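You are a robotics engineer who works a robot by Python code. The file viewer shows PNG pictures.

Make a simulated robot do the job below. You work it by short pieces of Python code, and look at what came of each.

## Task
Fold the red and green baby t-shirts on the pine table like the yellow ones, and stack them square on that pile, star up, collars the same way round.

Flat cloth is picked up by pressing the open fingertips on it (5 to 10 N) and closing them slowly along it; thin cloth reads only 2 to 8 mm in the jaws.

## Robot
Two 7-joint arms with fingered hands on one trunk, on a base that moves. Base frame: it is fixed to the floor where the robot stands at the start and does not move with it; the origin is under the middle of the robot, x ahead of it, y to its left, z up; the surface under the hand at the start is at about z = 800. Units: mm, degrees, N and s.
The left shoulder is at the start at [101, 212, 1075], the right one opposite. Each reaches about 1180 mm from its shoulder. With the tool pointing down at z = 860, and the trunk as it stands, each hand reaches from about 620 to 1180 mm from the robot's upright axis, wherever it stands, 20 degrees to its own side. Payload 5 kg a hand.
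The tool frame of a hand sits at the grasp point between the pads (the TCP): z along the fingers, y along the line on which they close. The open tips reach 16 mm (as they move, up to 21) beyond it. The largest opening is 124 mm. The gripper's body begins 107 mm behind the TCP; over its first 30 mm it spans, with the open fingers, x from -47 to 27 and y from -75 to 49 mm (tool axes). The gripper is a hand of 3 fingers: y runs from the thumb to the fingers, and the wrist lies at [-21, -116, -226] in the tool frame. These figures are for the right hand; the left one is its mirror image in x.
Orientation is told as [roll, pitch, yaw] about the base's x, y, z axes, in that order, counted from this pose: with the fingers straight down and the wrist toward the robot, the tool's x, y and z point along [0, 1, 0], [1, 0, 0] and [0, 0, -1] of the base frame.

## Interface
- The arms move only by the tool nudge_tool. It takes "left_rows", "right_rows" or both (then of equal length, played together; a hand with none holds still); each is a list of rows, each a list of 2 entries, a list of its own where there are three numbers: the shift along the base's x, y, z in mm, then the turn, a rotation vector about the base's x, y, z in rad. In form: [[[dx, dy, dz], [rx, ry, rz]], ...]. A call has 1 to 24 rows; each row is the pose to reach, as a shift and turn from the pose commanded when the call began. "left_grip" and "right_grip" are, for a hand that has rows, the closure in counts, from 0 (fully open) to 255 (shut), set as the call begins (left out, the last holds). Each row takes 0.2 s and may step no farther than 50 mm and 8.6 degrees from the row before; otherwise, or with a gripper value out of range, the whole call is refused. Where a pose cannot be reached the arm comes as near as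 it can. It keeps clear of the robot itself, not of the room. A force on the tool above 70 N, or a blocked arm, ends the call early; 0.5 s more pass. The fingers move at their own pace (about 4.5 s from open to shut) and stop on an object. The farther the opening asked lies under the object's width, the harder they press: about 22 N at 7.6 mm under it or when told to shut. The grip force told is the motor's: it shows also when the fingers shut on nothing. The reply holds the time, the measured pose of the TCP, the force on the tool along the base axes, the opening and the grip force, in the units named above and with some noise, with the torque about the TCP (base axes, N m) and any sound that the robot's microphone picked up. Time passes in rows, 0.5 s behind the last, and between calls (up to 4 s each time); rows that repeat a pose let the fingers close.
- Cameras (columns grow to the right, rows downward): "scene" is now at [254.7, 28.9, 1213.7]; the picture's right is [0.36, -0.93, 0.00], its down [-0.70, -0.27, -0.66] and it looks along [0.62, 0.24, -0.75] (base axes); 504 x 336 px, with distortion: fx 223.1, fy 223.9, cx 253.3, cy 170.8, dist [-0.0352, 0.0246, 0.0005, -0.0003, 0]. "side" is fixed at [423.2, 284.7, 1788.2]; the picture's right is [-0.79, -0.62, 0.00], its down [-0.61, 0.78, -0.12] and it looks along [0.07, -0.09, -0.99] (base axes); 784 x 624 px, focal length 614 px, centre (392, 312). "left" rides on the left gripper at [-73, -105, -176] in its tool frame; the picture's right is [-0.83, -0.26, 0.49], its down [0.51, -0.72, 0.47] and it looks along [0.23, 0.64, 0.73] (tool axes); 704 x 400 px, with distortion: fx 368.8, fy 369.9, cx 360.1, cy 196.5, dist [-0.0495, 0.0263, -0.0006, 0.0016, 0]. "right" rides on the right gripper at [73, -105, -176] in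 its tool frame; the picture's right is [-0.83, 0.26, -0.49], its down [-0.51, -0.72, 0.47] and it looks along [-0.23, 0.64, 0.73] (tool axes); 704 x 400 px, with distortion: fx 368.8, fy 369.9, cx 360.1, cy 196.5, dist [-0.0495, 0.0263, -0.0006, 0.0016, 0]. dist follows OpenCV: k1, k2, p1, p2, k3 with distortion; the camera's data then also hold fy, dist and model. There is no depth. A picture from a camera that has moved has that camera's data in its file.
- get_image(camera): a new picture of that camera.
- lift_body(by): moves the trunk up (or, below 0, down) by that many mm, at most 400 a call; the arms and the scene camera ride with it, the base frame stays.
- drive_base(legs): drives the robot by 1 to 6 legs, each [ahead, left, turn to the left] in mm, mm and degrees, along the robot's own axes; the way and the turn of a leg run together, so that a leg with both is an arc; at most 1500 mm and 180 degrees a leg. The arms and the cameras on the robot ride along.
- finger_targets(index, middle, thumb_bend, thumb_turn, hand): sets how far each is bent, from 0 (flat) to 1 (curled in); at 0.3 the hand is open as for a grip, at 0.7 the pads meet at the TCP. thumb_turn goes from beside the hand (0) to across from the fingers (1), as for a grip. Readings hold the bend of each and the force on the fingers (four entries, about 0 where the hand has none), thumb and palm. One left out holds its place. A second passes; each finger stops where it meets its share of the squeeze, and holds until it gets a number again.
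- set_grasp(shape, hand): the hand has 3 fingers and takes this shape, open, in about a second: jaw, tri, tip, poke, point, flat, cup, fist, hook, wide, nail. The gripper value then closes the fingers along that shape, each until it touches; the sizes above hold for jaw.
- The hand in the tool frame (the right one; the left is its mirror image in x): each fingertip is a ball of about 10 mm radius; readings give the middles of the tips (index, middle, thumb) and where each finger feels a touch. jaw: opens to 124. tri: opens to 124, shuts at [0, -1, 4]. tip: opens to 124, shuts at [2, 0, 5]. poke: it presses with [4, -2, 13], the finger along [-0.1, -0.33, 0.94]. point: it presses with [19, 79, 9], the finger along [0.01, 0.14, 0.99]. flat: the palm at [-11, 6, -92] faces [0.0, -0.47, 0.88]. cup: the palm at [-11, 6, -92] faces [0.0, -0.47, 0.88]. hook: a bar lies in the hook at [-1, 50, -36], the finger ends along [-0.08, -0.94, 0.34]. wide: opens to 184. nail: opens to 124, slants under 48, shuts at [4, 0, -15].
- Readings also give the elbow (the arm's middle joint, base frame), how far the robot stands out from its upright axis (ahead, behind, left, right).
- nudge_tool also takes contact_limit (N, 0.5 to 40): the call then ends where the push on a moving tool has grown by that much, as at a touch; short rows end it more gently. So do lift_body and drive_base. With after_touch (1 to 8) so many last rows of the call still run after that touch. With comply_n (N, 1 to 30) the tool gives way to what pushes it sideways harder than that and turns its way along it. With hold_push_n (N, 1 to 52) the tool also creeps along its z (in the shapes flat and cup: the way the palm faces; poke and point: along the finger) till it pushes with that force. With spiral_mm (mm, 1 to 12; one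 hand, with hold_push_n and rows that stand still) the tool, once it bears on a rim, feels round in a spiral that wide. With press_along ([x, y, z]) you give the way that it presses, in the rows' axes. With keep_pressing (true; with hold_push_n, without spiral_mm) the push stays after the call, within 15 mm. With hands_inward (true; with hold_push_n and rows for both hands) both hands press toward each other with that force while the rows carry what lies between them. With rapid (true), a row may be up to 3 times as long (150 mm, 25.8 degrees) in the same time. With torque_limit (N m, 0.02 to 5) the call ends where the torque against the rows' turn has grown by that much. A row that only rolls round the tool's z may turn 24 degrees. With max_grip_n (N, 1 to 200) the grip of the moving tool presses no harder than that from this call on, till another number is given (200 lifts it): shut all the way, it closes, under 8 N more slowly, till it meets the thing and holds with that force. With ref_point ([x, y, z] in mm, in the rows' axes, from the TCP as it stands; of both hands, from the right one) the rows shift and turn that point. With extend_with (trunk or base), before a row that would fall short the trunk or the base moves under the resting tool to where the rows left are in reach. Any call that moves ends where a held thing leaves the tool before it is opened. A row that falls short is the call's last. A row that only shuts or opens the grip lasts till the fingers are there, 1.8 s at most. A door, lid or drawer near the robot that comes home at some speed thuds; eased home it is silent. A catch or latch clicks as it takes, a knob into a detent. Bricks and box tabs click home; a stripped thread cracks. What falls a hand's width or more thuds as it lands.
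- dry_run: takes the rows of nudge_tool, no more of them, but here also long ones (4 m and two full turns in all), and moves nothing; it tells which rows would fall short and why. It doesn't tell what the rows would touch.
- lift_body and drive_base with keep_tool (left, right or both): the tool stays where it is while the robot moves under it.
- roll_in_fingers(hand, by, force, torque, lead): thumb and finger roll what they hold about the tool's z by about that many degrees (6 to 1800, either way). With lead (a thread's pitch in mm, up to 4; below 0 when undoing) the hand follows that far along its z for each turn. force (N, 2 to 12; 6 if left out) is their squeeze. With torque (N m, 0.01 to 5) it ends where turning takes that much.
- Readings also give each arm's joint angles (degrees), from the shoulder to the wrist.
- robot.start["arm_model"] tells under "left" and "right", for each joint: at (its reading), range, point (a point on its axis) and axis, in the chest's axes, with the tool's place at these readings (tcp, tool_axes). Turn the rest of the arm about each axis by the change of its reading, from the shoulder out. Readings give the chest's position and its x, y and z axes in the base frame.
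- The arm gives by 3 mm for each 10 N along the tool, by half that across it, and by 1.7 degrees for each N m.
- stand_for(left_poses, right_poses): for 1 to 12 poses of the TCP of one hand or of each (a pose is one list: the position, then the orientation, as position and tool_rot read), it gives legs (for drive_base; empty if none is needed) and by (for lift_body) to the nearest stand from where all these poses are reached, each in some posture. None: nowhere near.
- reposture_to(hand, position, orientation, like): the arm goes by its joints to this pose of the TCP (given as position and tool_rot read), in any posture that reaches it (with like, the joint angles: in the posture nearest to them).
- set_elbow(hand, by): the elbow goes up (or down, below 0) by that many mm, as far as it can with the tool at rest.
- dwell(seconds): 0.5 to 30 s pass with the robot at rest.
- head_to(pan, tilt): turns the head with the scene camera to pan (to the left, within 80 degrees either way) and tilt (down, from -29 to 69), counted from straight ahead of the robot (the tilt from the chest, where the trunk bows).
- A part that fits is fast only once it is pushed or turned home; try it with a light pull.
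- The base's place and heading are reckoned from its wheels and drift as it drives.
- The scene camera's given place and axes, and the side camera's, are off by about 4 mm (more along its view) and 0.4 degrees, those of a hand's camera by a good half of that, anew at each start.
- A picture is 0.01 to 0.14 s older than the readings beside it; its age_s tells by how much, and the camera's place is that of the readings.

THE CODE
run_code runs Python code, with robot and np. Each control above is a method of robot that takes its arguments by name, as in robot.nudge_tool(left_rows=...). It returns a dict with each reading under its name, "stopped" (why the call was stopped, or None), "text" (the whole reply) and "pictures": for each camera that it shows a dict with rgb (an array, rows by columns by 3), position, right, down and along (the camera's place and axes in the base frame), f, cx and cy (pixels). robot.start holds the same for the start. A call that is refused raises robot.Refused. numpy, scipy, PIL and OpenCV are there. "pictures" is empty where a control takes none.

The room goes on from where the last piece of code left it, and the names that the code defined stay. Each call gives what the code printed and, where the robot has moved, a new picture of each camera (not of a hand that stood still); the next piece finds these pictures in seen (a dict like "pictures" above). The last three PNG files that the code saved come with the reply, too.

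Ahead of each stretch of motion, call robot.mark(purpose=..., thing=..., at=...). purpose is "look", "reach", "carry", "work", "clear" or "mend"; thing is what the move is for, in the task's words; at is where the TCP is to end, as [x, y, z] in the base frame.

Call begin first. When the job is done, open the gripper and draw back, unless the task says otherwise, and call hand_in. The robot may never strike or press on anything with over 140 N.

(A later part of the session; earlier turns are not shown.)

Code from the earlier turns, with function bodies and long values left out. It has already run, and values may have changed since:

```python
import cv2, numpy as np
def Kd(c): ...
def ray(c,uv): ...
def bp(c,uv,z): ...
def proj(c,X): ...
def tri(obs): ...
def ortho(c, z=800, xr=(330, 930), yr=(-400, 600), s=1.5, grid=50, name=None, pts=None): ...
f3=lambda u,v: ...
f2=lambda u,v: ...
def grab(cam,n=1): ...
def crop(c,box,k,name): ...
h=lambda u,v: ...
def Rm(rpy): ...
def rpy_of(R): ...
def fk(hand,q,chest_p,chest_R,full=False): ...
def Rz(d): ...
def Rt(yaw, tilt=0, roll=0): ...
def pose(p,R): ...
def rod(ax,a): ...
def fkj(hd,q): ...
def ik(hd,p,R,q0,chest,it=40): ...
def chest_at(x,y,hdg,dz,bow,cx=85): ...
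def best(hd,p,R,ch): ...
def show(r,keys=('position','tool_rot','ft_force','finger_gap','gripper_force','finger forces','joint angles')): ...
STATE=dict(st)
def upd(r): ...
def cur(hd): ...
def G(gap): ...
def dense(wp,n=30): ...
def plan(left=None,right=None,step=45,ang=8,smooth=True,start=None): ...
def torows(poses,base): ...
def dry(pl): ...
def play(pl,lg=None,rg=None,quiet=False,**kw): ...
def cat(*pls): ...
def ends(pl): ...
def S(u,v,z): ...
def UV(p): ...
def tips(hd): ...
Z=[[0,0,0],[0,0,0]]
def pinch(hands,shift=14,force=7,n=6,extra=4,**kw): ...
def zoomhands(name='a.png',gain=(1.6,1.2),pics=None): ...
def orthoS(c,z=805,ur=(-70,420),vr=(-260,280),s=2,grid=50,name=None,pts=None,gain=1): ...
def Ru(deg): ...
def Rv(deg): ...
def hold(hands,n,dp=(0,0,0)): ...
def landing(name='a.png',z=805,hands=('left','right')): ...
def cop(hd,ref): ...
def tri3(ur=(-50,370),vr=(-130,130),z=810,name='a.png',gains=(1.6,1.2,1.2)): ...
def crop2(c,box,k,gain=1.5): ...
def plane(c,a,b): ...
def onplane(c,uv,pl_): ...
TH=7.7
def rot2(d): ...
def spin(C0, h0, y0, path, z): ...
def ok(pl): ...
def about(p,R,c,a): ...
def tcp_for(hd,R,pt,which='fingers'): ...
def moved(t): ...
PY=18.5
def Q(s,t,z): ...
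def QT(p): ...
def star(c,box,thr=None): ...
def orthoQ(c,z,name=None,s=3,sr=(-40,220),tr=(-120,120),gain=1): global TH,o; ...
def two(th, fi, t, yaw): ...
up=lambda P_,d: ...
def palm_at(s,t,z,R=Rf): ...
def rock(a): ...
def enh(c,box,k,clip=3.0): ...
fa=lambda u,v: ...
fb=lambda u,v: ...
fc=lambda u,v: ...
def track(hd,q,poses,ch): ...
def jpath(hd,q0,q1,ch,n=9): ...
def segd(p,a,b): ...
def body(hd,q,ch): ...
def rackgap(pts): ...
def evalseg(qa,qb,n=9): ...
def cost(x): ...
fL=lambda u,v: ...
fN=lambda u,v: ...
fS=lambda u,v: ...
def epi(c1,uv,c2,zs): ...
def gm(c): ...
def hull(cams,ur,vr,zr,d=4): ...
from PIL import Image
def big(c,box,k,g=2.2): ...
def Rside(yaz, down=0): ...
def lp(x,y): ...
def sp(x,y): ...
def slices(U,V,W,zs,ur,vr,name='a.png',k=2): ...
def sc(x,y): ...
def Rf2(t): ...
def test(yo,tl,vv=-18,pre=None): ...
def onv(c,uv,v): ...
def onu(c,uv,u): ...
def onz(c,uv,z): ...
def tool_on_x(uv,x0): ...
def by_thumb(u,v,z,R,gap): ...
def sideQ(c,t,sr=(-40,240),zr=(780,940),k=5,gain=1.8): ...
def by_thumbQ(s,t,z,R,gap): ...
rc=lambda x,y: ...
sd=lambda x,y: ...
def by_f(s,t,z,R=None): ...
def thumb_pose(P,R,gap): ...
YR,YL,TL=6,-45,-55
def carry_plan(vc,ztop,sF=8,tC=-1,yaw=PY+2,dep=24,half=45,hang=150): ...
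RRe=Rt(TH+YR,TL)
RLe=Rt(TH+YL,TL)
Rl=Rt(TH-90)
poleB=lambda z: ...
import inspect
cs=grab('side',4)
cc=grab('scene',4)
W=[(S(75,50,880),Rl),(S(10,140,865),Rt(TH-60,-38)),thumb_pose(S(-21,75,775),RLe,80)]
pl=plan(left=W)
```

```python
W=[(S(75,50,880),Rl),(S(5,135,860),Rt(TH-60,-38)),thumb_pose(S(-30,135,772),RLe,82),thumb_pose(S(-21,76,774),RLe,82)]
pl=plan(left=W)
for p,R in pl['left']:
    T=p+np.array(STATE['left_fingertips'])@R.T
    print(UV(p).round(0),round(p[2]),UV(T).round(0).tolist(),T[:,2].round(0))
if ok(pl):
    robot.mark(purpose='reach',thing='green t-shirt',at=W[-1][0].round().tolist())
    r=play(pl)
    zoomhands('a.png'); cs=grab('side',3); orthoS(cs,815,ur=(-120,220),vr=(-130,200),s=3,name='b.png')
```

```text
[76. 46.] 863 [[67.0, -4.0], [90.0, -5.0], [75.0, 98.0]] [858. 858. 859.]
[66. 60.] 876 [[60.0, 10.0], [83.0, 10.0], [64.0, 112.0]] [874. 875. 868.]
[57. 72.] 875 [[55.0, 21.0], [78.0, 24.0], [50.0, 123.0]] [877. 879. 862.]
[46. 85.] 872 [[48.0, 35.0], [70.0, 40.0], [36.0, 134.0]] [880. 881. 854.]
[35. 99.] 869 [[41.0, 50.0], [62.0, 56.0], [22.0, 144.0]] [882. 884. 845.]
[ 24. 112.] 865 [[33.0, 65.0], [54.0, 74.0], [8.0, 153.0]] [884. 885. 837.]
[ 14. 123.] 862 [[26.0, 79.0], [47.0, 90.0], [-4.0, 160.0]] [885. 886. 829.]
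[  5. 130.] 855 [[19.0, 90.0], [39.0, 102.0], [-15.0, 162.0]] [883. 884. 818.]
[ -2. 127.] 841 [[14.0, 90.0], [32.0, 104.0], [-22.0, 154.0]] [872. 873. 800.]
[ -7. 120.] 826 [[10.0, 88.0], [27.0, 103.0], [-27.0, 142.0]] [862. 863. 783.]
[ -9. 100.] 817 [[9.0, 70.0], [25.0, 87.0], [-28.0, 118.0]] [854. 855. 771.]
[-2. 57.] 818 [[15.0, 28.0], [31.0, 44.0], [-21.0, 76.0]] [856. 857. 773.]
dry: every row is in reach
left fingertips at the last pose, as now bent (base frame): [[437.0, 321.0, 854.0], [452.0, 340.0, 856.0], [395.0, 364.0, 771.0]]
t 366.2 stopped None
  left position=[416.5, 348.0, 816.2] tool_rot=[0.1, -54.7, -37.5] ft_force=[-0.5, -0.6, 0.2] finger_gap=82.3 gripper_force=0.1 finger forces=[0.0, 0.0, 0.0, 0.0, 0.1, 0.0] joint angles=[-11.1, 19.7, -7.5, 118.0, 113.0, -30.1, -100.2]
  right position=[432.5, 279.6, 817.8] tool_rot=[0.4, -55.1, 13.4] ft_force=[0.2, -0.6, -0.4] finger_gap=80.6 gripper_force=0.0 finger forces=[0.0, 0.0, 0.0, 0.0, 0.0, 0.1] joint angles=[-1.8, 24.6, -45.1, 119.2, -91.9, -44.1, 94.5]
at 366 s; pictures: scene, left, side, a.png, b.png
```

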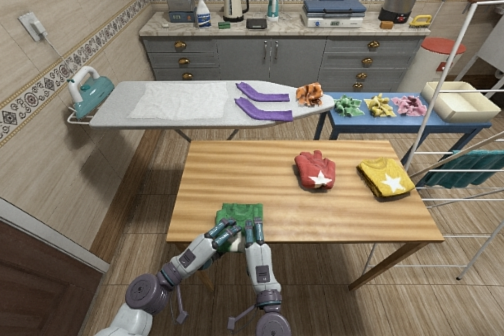

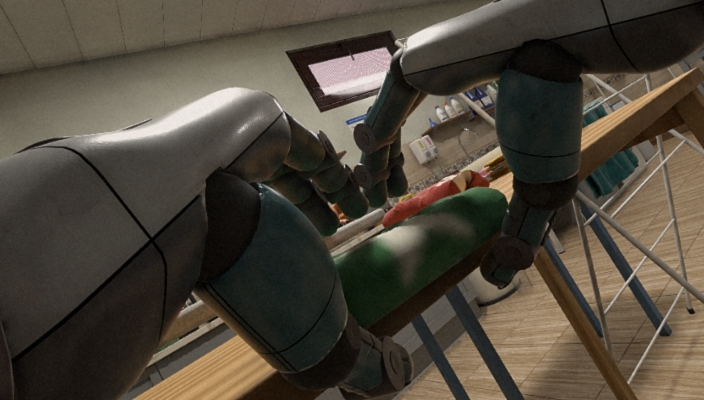

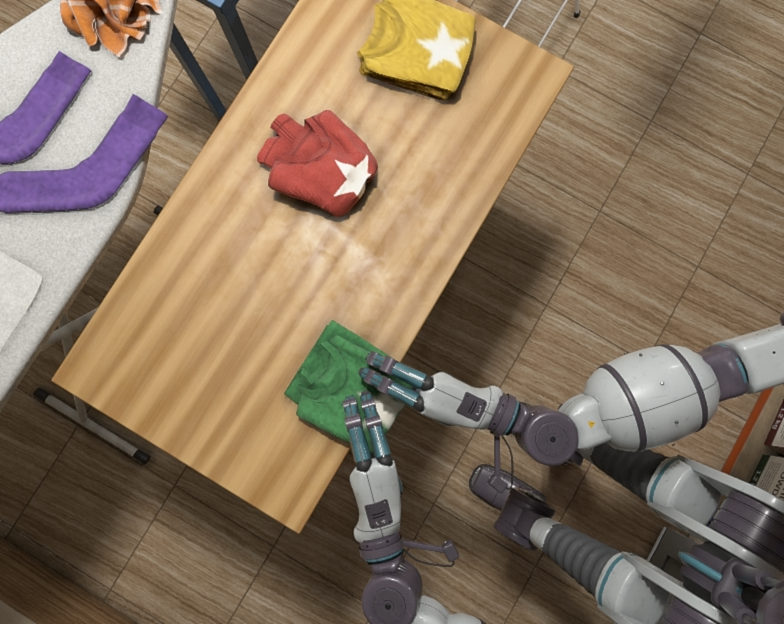

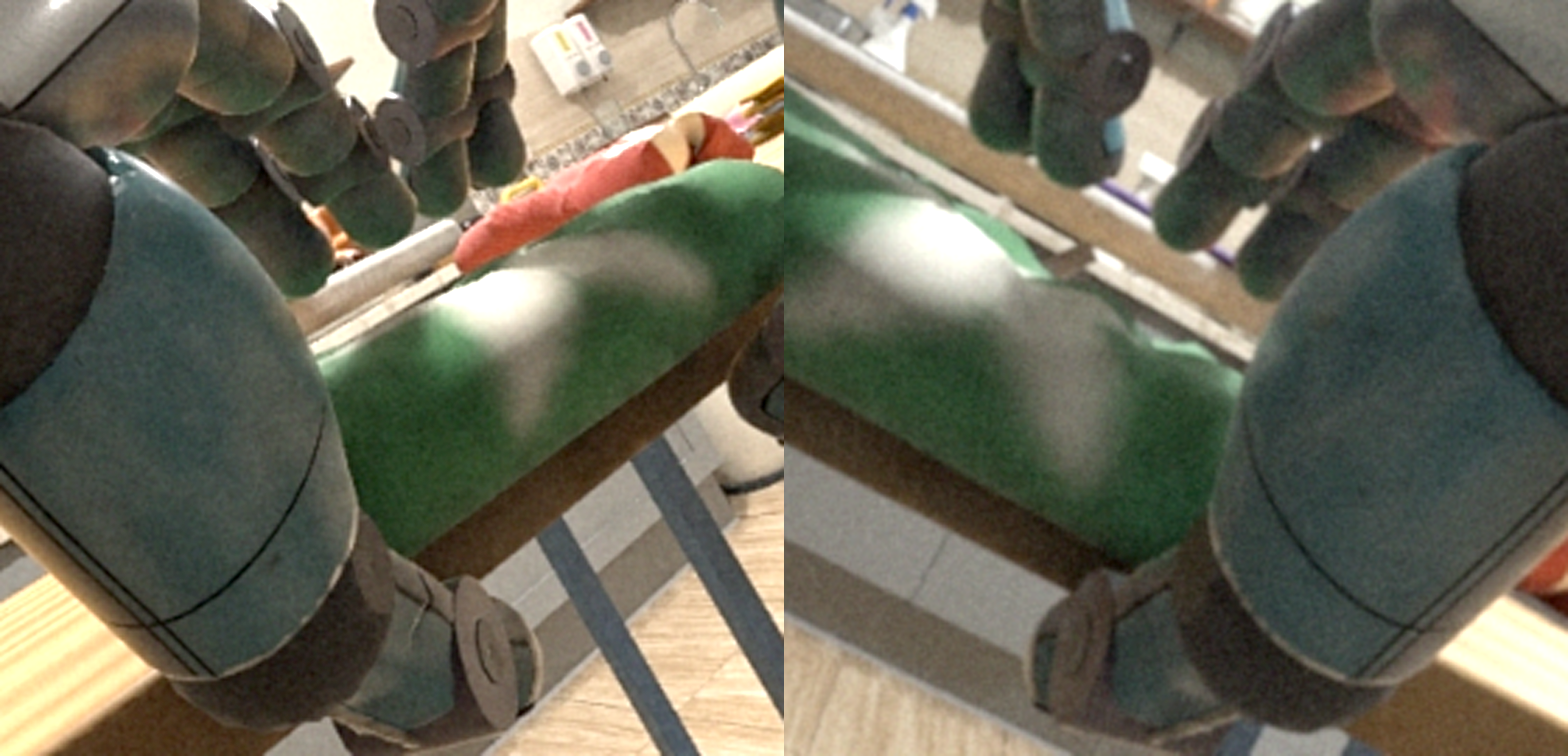

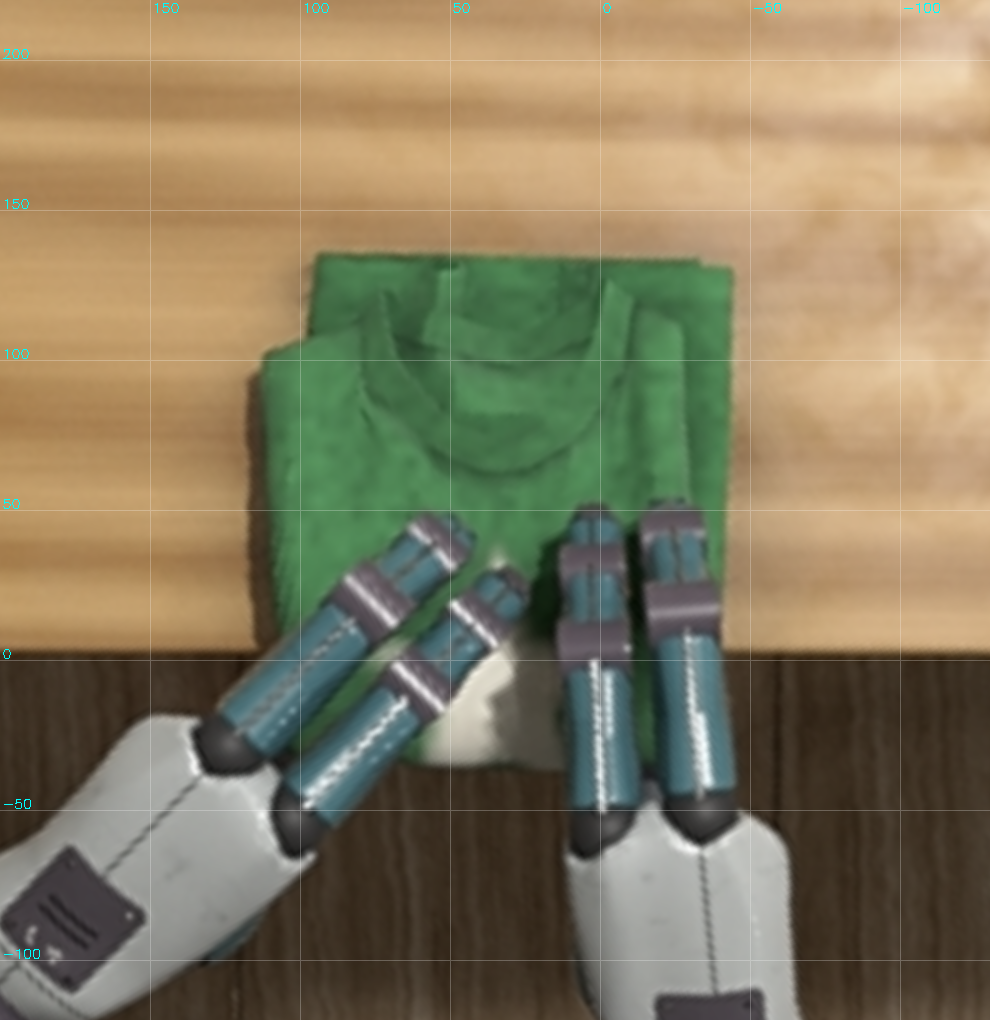

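```python
pL=S(-10.5,75,814); pR=S(-10.5,-14,814)
a=cur('left')[0]; b=cur('right')[0]
n=11
pl={'left':[(a+(pL-a)*min(1,(i+1)/n),RLe) for i in range(n+4)],'right':[(b+(pR-b)*min(1,(i+1)/n),RRe) for i in range(n+4)]}
if ok(pl):
    robot.mark(purpose='reach',thing='green t-shirt',at=pR.round().tolist())
    r=play(pl,255,255,max_grip_n=12)
    zoomhands('a.png'); cs=grab('side',3); orthoS(cs,815,ur=(-120,220),vr=(-130,200),s=3,name='b.png')
```

```text
dry: every row is in reach
left fingertips at the last pose, as now bent (base frame): [[426.0, 336.0, 852.0], [441.0, 355.0, 853.0], [384.0, 379.0, 769.0]]
right fingertips at the last pose, as now bent (base frame): [[446.0, 291.0, 852.0], [452.0, 267.0, 853.0], [392.0, 269.0, 770.0]]
t 369.6 stopped None
  left position=[405.4, 362.5, 815.5] tool_rot=[-0.6, -55.3, -37.1] ft_force=[1.1, -2.7, 5.2] finger_gap=0.0 gripper_force=12.0 finger forces=[0.1, 0.0, 0.0, 0.0, 0.0, 0.0] joint angles=[-12.7, 19.2, -4.9, 117.8, 115.5, -33.0, -101.8]
  right position=[417.3, 275.2, 815.3] tool_rot=[0.4, -55.2, 13.4] ft_force=[1.3, 1.0, 4.3] finger_gap=0.0 gripper_force=12.2 finger forces=[0.0, 0.1, 0.0, 0.1, 0.0, 0.0] joint angles=[-3.1, 25.4, -45.8, 119.5, -94.1, -45.1, 96.2]
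at 370 s; pictures: scene, right, left, side, a.png, b.png
```

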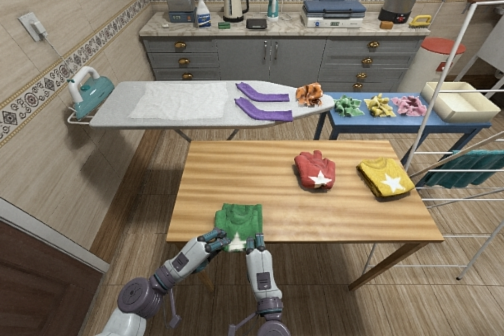

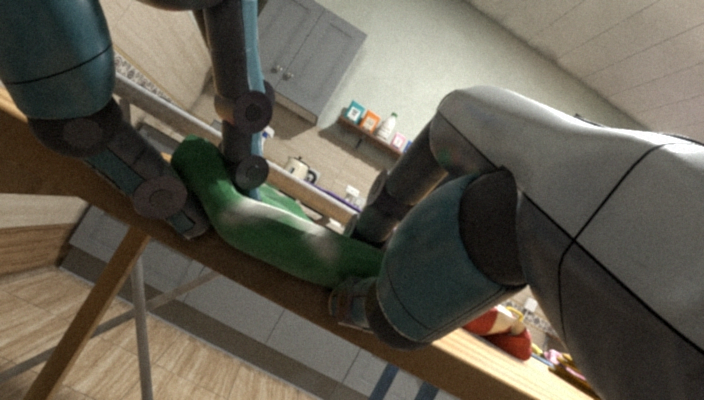

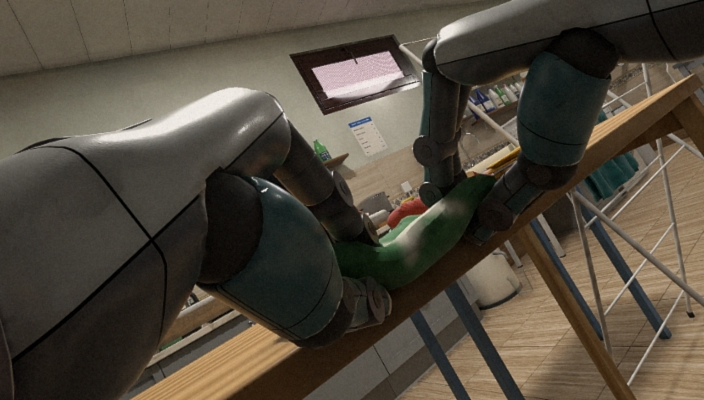

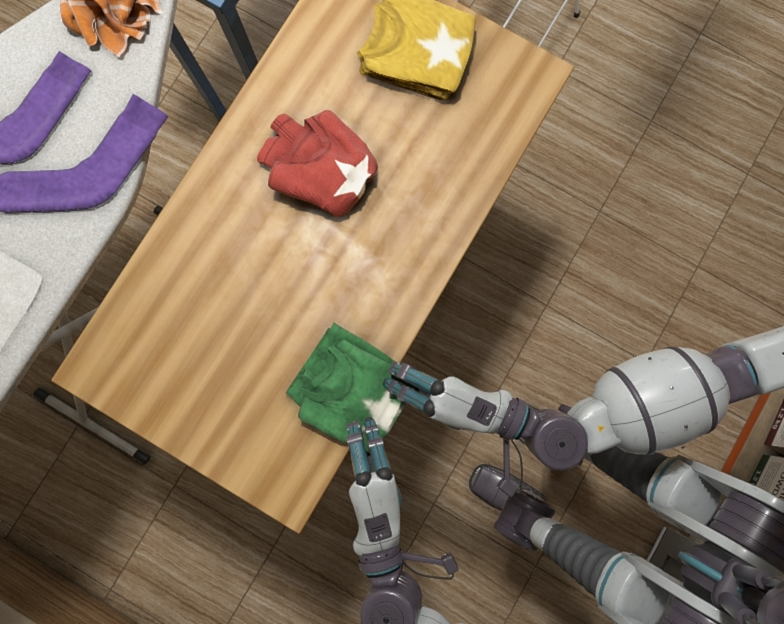

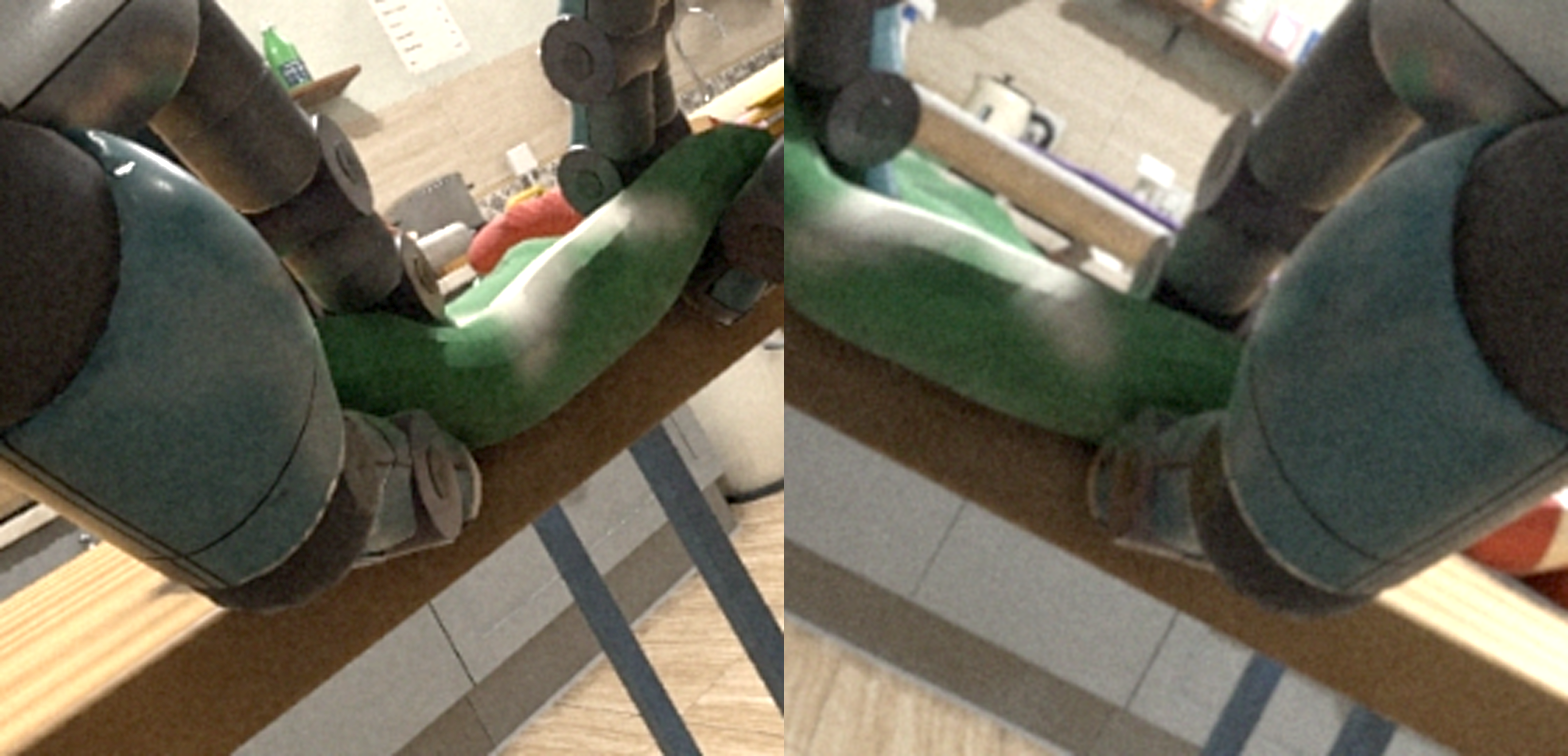

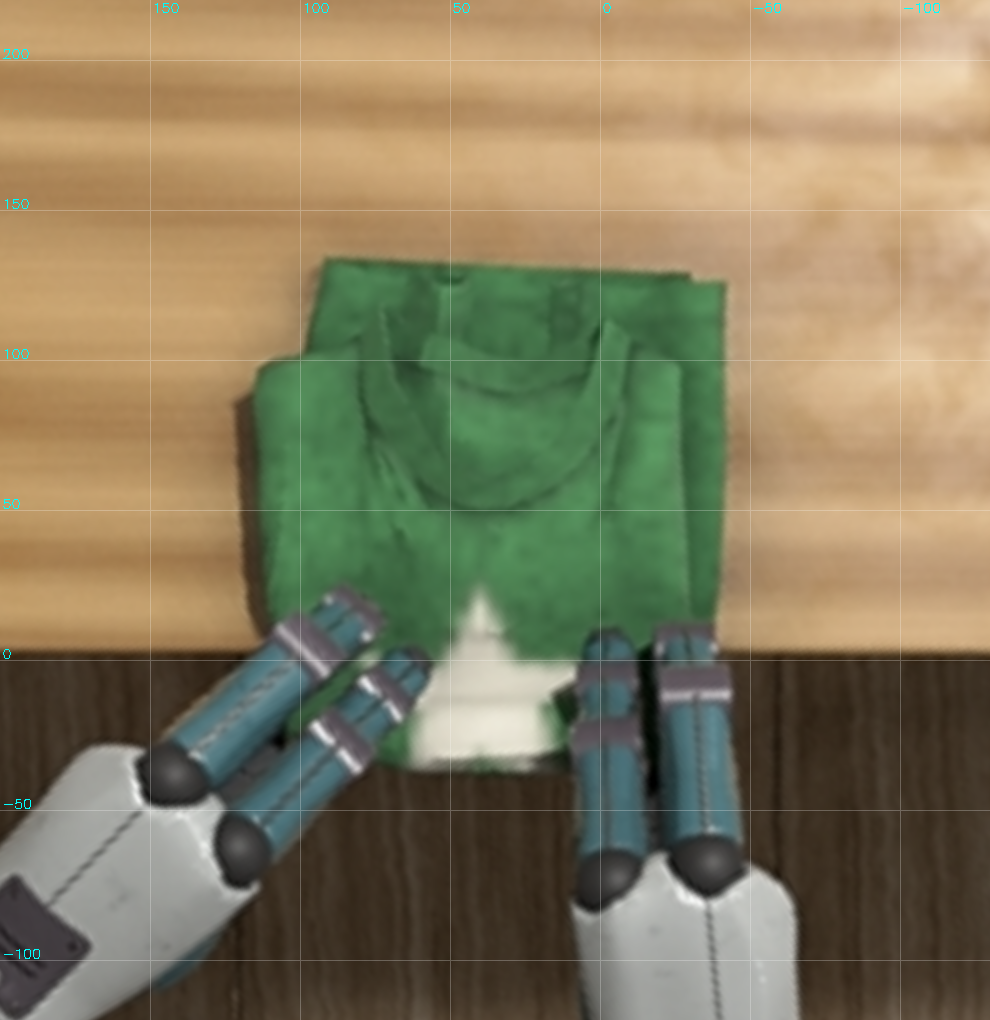

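```python
L,Rr_,n=carry_plan(vc=30.5,ztop=837,sF=11,tC=-1,yaw=PY+2,dep=26,half=44.5,hang=143)
def pairC(C,y,z,tl,half=44.5):
    d=np.array([-np.sin(np.radians(y)),np.cos(np.radians(y)),0]); C=np.array([C[0],C[1],z])
    return (C+d*half,Rt(y+YL,tl)),(C-d*half,Rt(y+YR,tl))
hl,hr=pairC(Q(168,-1,0),PY+2,837+143+25,-45)
WL=L[:4]+[hl]; WR=Rr_[:4]+[hr]
pl=plan(left=WL,right=WR,step=36)
print(len(pl['left']),[round(np.linalg.norm(a[0]-b[0]),1) for a,b in zip(pl['left'],pl['right'])])
if ok(pl):
    robot.mark(purpose='carry',thing='green t-shirt',at=hr[0].round().tolist())
    r=play(pl)
    cs=grab('side',3); cc=grab('scene',3)
    Image.fromarray(big(cc,(300,90,480,240),6,1.1)).save('a.png'); Image.fromarray(big(cs,(280,0,620,260),4,1.1)).save('b.png')
```

```text
22 [np.float64(88.8), np.float64(89.0), np.float64(89.0), np.float64(89.0), np.float64(89.0), np.float64(89.0), np.float64(89.0), np.float64(89.0), np.float64(88.9), np.float64(88.9), np.float64(88.9), np.float64(88.9), np.float64(88.9), np.float64(88.9), np.float64(88.9), np.float64(88.9), np.float64(88.9), np.float64(88.9), np.float64(88.9), np.float64(88.9), np.float64(89.0), np.float64(89.0)]
dry: every row is in reach
left fingertips at the last pose, as now bent (base frame): [[799.0, -132.0, 1006.0], [810.0, -111.0, 1005.0], [785.0, -116.0, 989.0]]
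right fingertips at the last pose, as now bent (base frame): [[829.0, -193.0, 1005.0], [840.0, -214.0, 1004.0], [816.0, -208.0, 990.0]]
t 374.6 stopped None
  left position=[793.2, -122.3, 1005.7] tool_rot=[0.4, -45.1, -24.7] ft_force=[0.1, -2.8, 0.6] finger_gap=0.0 gripper_force=12.1 finger forces=[0.1, 0.0, 0.1, 0.1, 0.0, 0.0] joint angles=[60.5, -11.1, -62.4, 75.3, -25.2, -40.8, 57.0]
  right position=[824.3, -205.3, 1003.4] tool_rot=[-0.2, -45.0, 26.6] ft_force=[-0.3, 1.1, -0.8] finger_gap=0.0 gripper_force=12.3 finger forces=[0.0, 0.0, 0.0, 0.0, 0.0, 0.0] joint angles=[35.9, 72.2, -31.7, 88.8, 3.0, 11.1, 68.1]
at 375 s; pictures: scene, right, left, side, a.png, b.png
```

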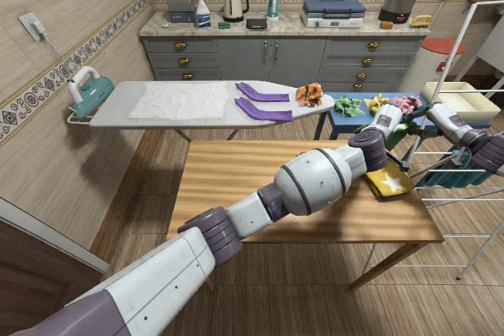

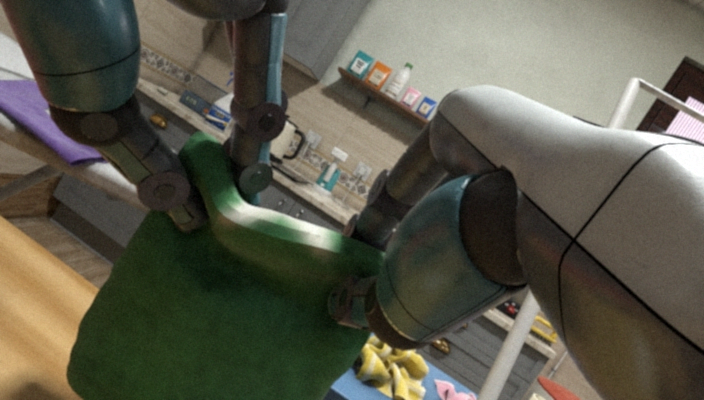

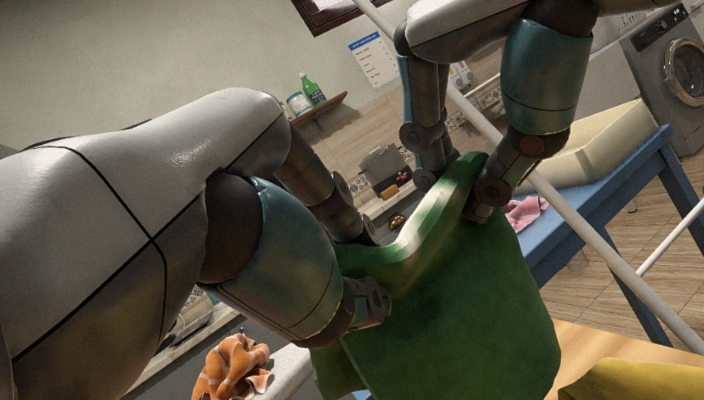

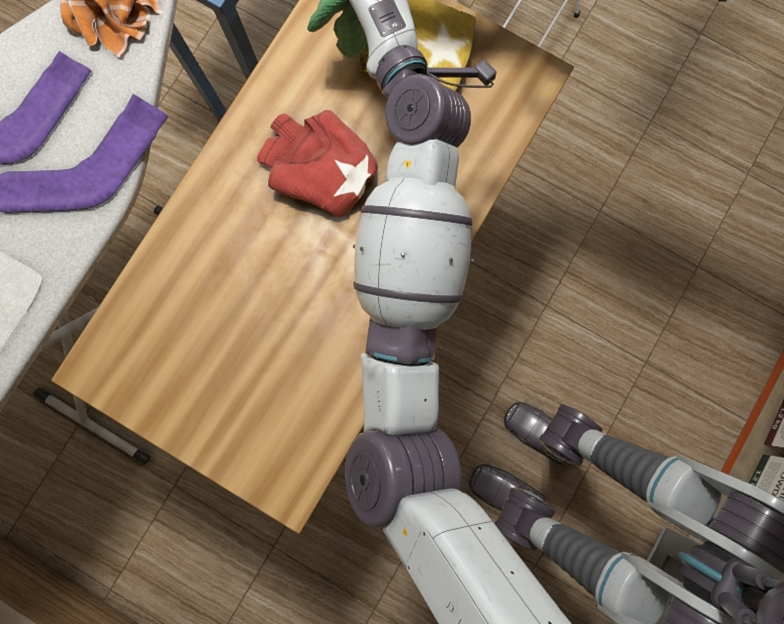

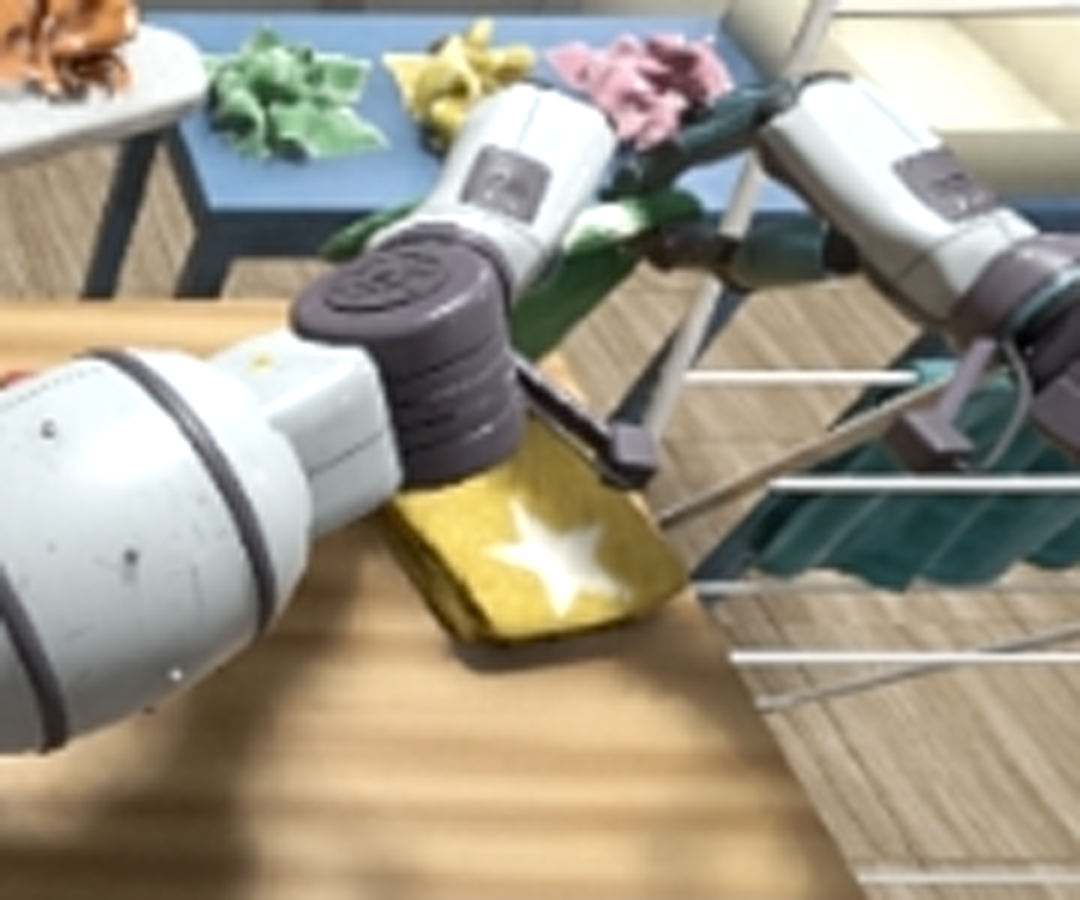

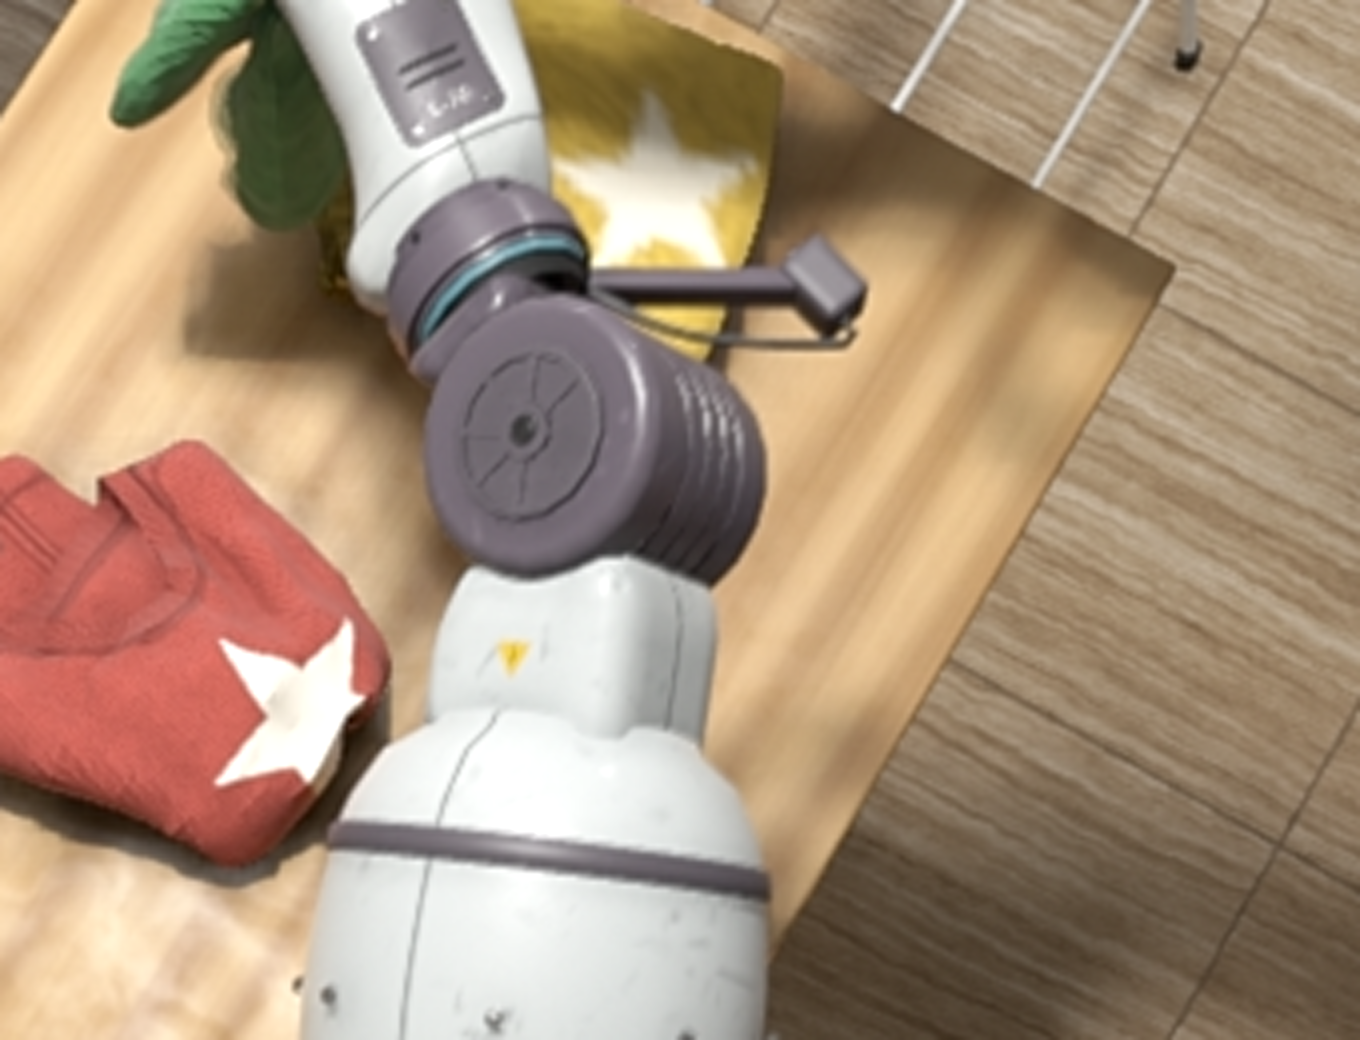

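```python
cs=grab('side',3); cL=grab('left',3); cR=grab('right',3); cc=grab('scene',3)
Image.fromarray(big(cR,(0,100,420,400),3,1.8)).save('a.png'); Image.fromarray(big(cL,(280,100,704,400),3,2.2)).save('b.png'); Image.fromarray(big(cs,(280,0,420,100),8,1.3)).save('c.png')
for c in (cL,cR,cs): print(QT(c['position']),c['position'][2])
```

```text
[-27.78032237 125.60566742] 1053.5
[-36.65066675   0.13648001] 1054.4
[-55.57434454 545.52472192] 1788.2
at 376 s; pictures: a.png, b.png, c.png
```

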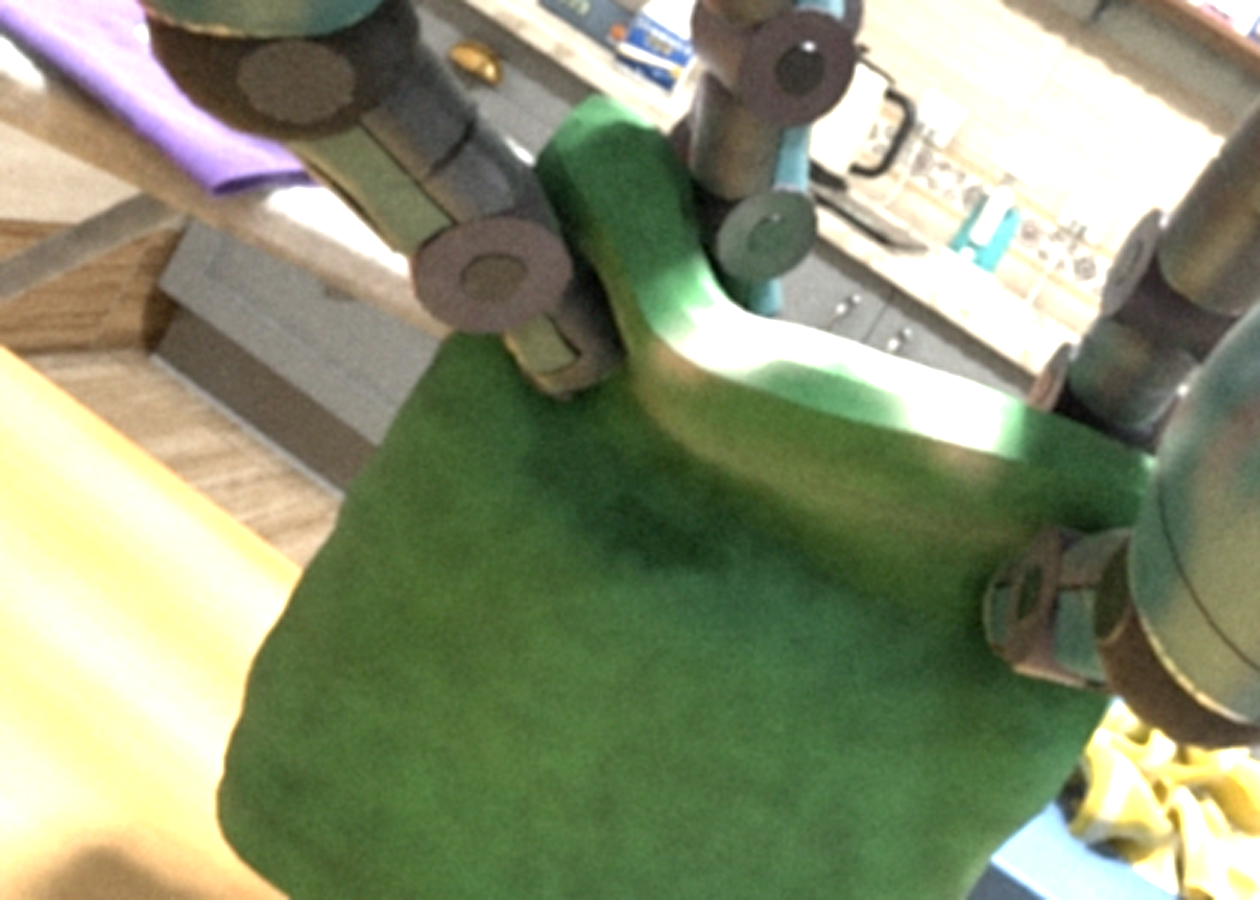

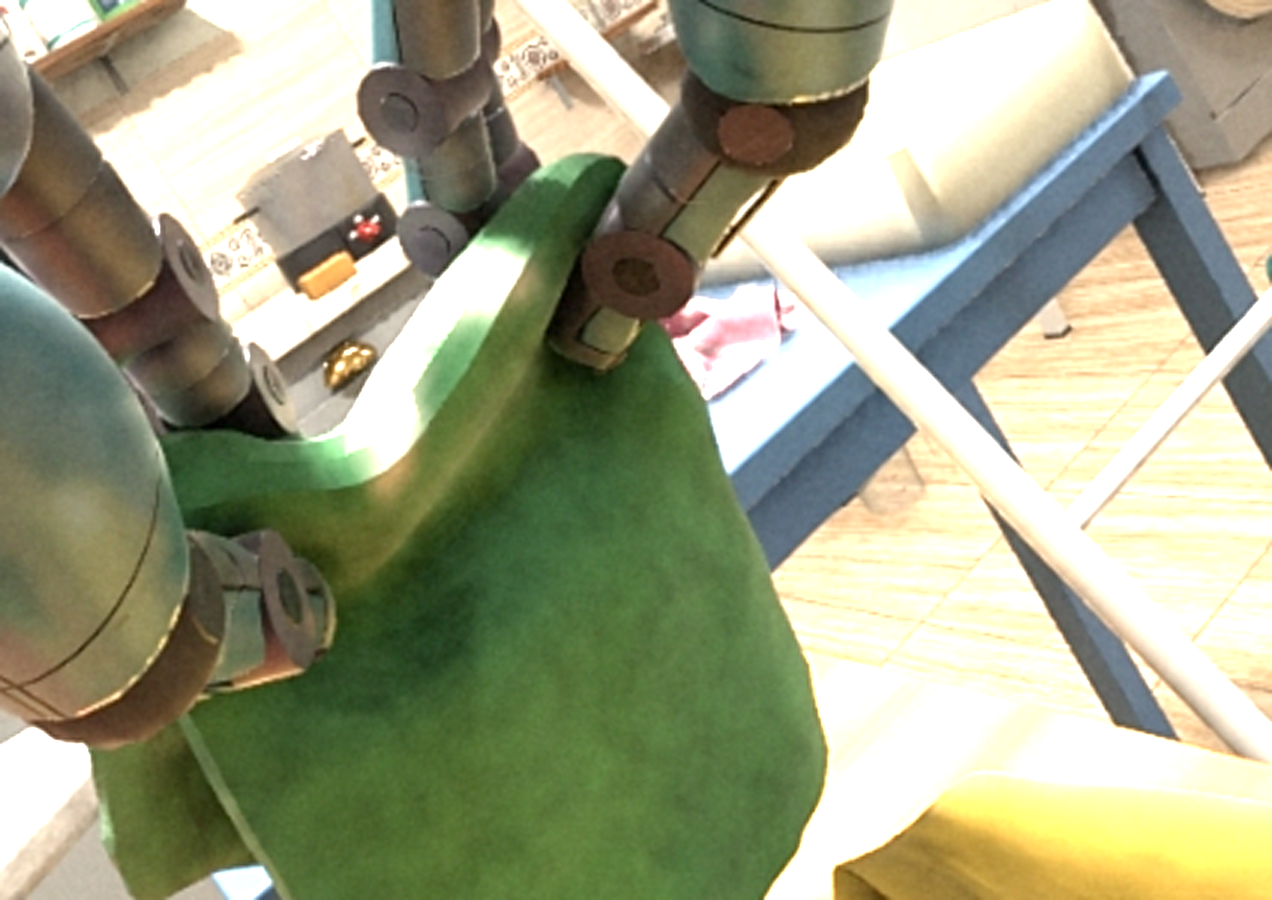

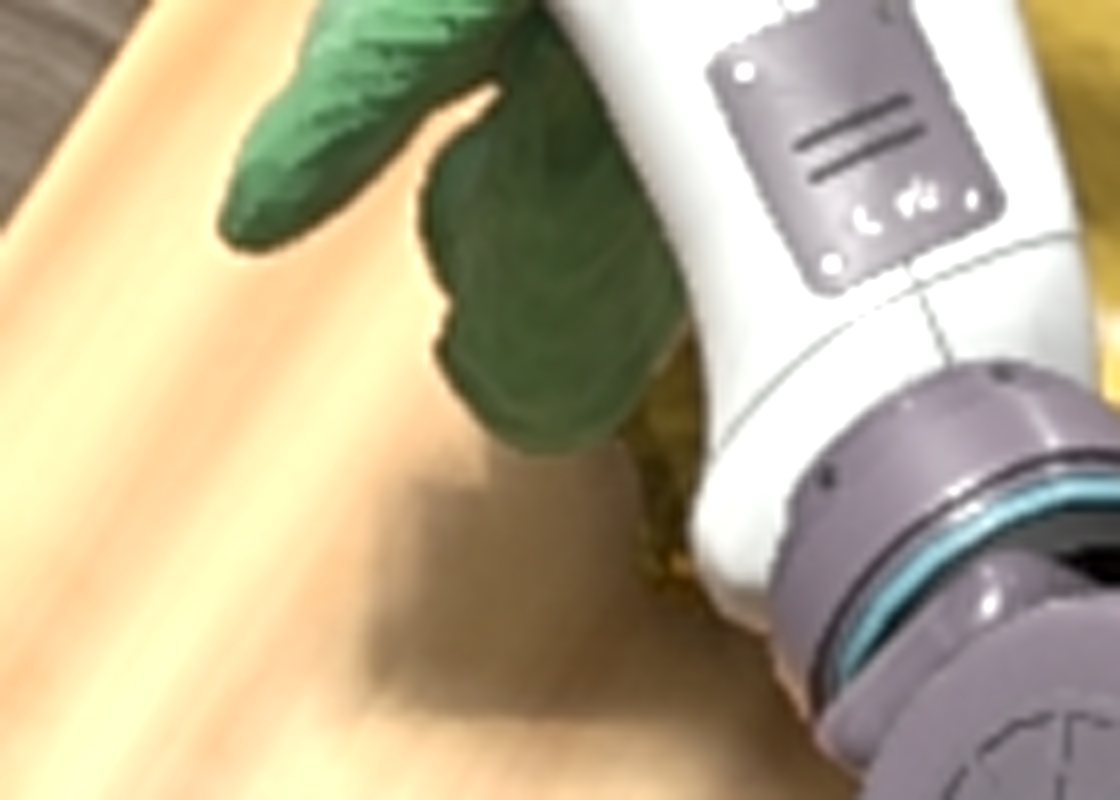

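```python
for obs in ([(cR,(75,372)),(cs,(349,54))],[(cR,(78,380)),(cs,(352,52))],[(cL,(326,398)),(cs,(310,29))]):
    X,e=tri(obs); print(QT(X).round(0),X[2],e)
for nm,c,px in (('R hem left',cR,(74,368)),('L hem right',cL,(555,350)),('L hem',cL,(535,399)),('R hem',cR,(97,399))):
    print(nm,[(z,QT(onz(c,px,z)).round(0).tolist()) for z in (900,885,870,860,850)])
for hd in ('left','right'): print(QT(cur(hd)[0]),QT(tips(hd)).round(0),tips(hd)[:,2].round(0))
```

```text
[188.  71.] 848.5 [0.9 0.9]
[185.  66.] 847.8 [1. 1.]
[237.  89.] 928.3 [3.7 3.7]
R hem left [(900, [-432.0, -105.0]), (885, [-415.0, -102.0]), (870, [-397.0, -99.0]), (860, [-386.0, -97.0]), (850, [-375.0, -95.0])]
L hem right [(900, [-446.0, -179.0]), (885, [-432.0, -195.0]), (870, [-420.0, -212.0]), (860, [-411.0, -222.0]), (850, [-402.0, -233.0])]
L hem [(900, [-447.0, -142.0]), (885, [-435.0, -155.0]), (870, [-421.0, -167.0]), (860, [-412.0, -176.0]), (850, [-403.0, -185.0])]
R hem [(900, [-443.0, -123.0]), (885, [-426.0, -121.0]), (870, [-411.0, -120.0]), (860, [-400.0, -118.0]), (850, [-389.0, -118.0])]
[166.16241273  42.15427138] [[168. 184. 159.]
 [ 29.  48.  49.]] [1008. 1007.  990.]
[169.31899192 -46.42476681] [[178. 178. 161.]
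 [-38. -60. -48.]] [1004. 1002.  990.]
at 376 s; pictures: none, as the robot has not moved
```

```python
def rz(c,px,z):
    d=ray(c,px)[0]; return c['position']+d*(z-c['position'][2])/d[2]
for nm,c,px in (('R hem left',cR,(74,368)),('L hem right',cL,(555,350)),('L hem',cL,(535,399)),('R hem',cR,(97,399)),('R right edge',cR,(322,399)),('L left edge',cL,(376,399))):
    print(nm,[(z,QT(rz(c,px,z)).round(0).tolist()) for z in (930,900,885,870,860,850)])
# yellow far right shoulder / collar in the left camera
for px in ((558,390),(605,358)): print(px,QT(rz(cL,px,835)).round(0))
```

```text
R hem left [(930, [100.0, 45.0]), (900, [133.0, 56.0]), (885, [149.0, 61.0]), (870, [166.0, 66.0]), (860, [177.0, 70.0]), (850, [188.0, 74.0])]
L hem right [(930, [98.0, 9.0]), (900, [128.0, -20.0]), (885, [143.0, -34.0]), (870, [159.0, -48.0]), (860, [169.0, -58.0]), (850, [179.0, -67.0])]
L hem [(930, [93.0, 38.0]), (900, [122.0, 16.0]), (885, [137.0, 6.0]), (870, [151.0, -5.0]), (860, [161.0, -12.0]), (850, [171.0, -19.0])]
R hem [(930, [93.0, 30.0]), (900, [124.0, 37.0]), (885, [139.0, 40.0]), (870, [155.0, 44.0]), (860, [165.0, 46.0]), (850, [176.0, 49.0])]
R right edge [(930, [162.0, -64.0]), (900, [210.0, -80.0]), (885, [234.0, -87.0]), (870, [258.0, -95.0]), (860, [274.0, -100.0]), (850, [290.0, -106.0])]
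L left edge [(930, [188.0, 70.0]), (900, [240.0, 56.0]), (885, [267.0, 49.0]), (870, [293.0, 42.0]), (860, [310.0, 38.0]), (850, [328.0, 33.0])]
(558, 390) [173. -43.]
(605, 358) [152. -81.]
at 376 s; pictures: none, as the robot has not moved
```

```python
WL=[];WR=[]
for s,z,tl in ((163,992,-45),(140,977,-46),(100,950,-48),(68,917,-51),(47,886,-53.5),(37,863,-55)):
    a,b=pairC(Q(s,-3,0),PY+1.5,z,tl); WL.append(a); WR.append(b)
pl=plan(left=WL,right=WR,step=16,ang=4)
print(len(pl['left']))
if ok(pl):
    robot.mark(purpose='carry',thing='green t-shirt',at=WR[-1][0].round().tolist())
    r=play(pl)
    cs=grab('side',3); cL=grab('left',3); cR=grab('right',3)
    Image.fromarray(big(cR,(0,100,420,400),3,1.8)).save('a.png'); Image.fromarray(big(cL,(280,100,704,400),3,2.2)).save('b.png'); orthoQ(cs,855,name='c.png')
```

```text
13
dry: every row is in reach
left fingertips at the last pose, as now bent (base frame): [[675.0, -173.0, 864.0], [685.0, -151.0, 863.0], [664.0, -159.0, 845.0]]
right fingertips at the last pose, as now bent (base frame): [[704.0, -236.0, 866.0], [714.0, -258.0, 864.0], [694.0, -250.0, 848.0]]
t 379.4 stopped None
  left position=[668.7, -163.3, 862.6] tool_rot=[-0.1, -54.8, -25.2] ft_force=[-0.1, -1.9, 5.6] finger_gap=0.0 gripper_force=12.2 finger forces=[0.1, 0.0, 0.1, 0.0, 4.8, 0.0] joint angles=[60.4, -8.1, -91.6, 72.2, -54.9, -52.3, 101.8]
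  right position=[699.6, -247.2, 862.4] tool_rot=[-0.1, -54.7, 25.9] ft_force=[0.0, 1.4, -0.5] finger_gap=0.0 gripper_force=12.5 finger forces=[0.1, 0.1, 0.1, 0.0, 0.0, 0.1] joint angles=[2.0, 54.5, 0.2, 85.5, 5.1, 29.2, 47.3]
at 379 s; pictures: scene, right, left, side, a.png, b.png, c.png
```

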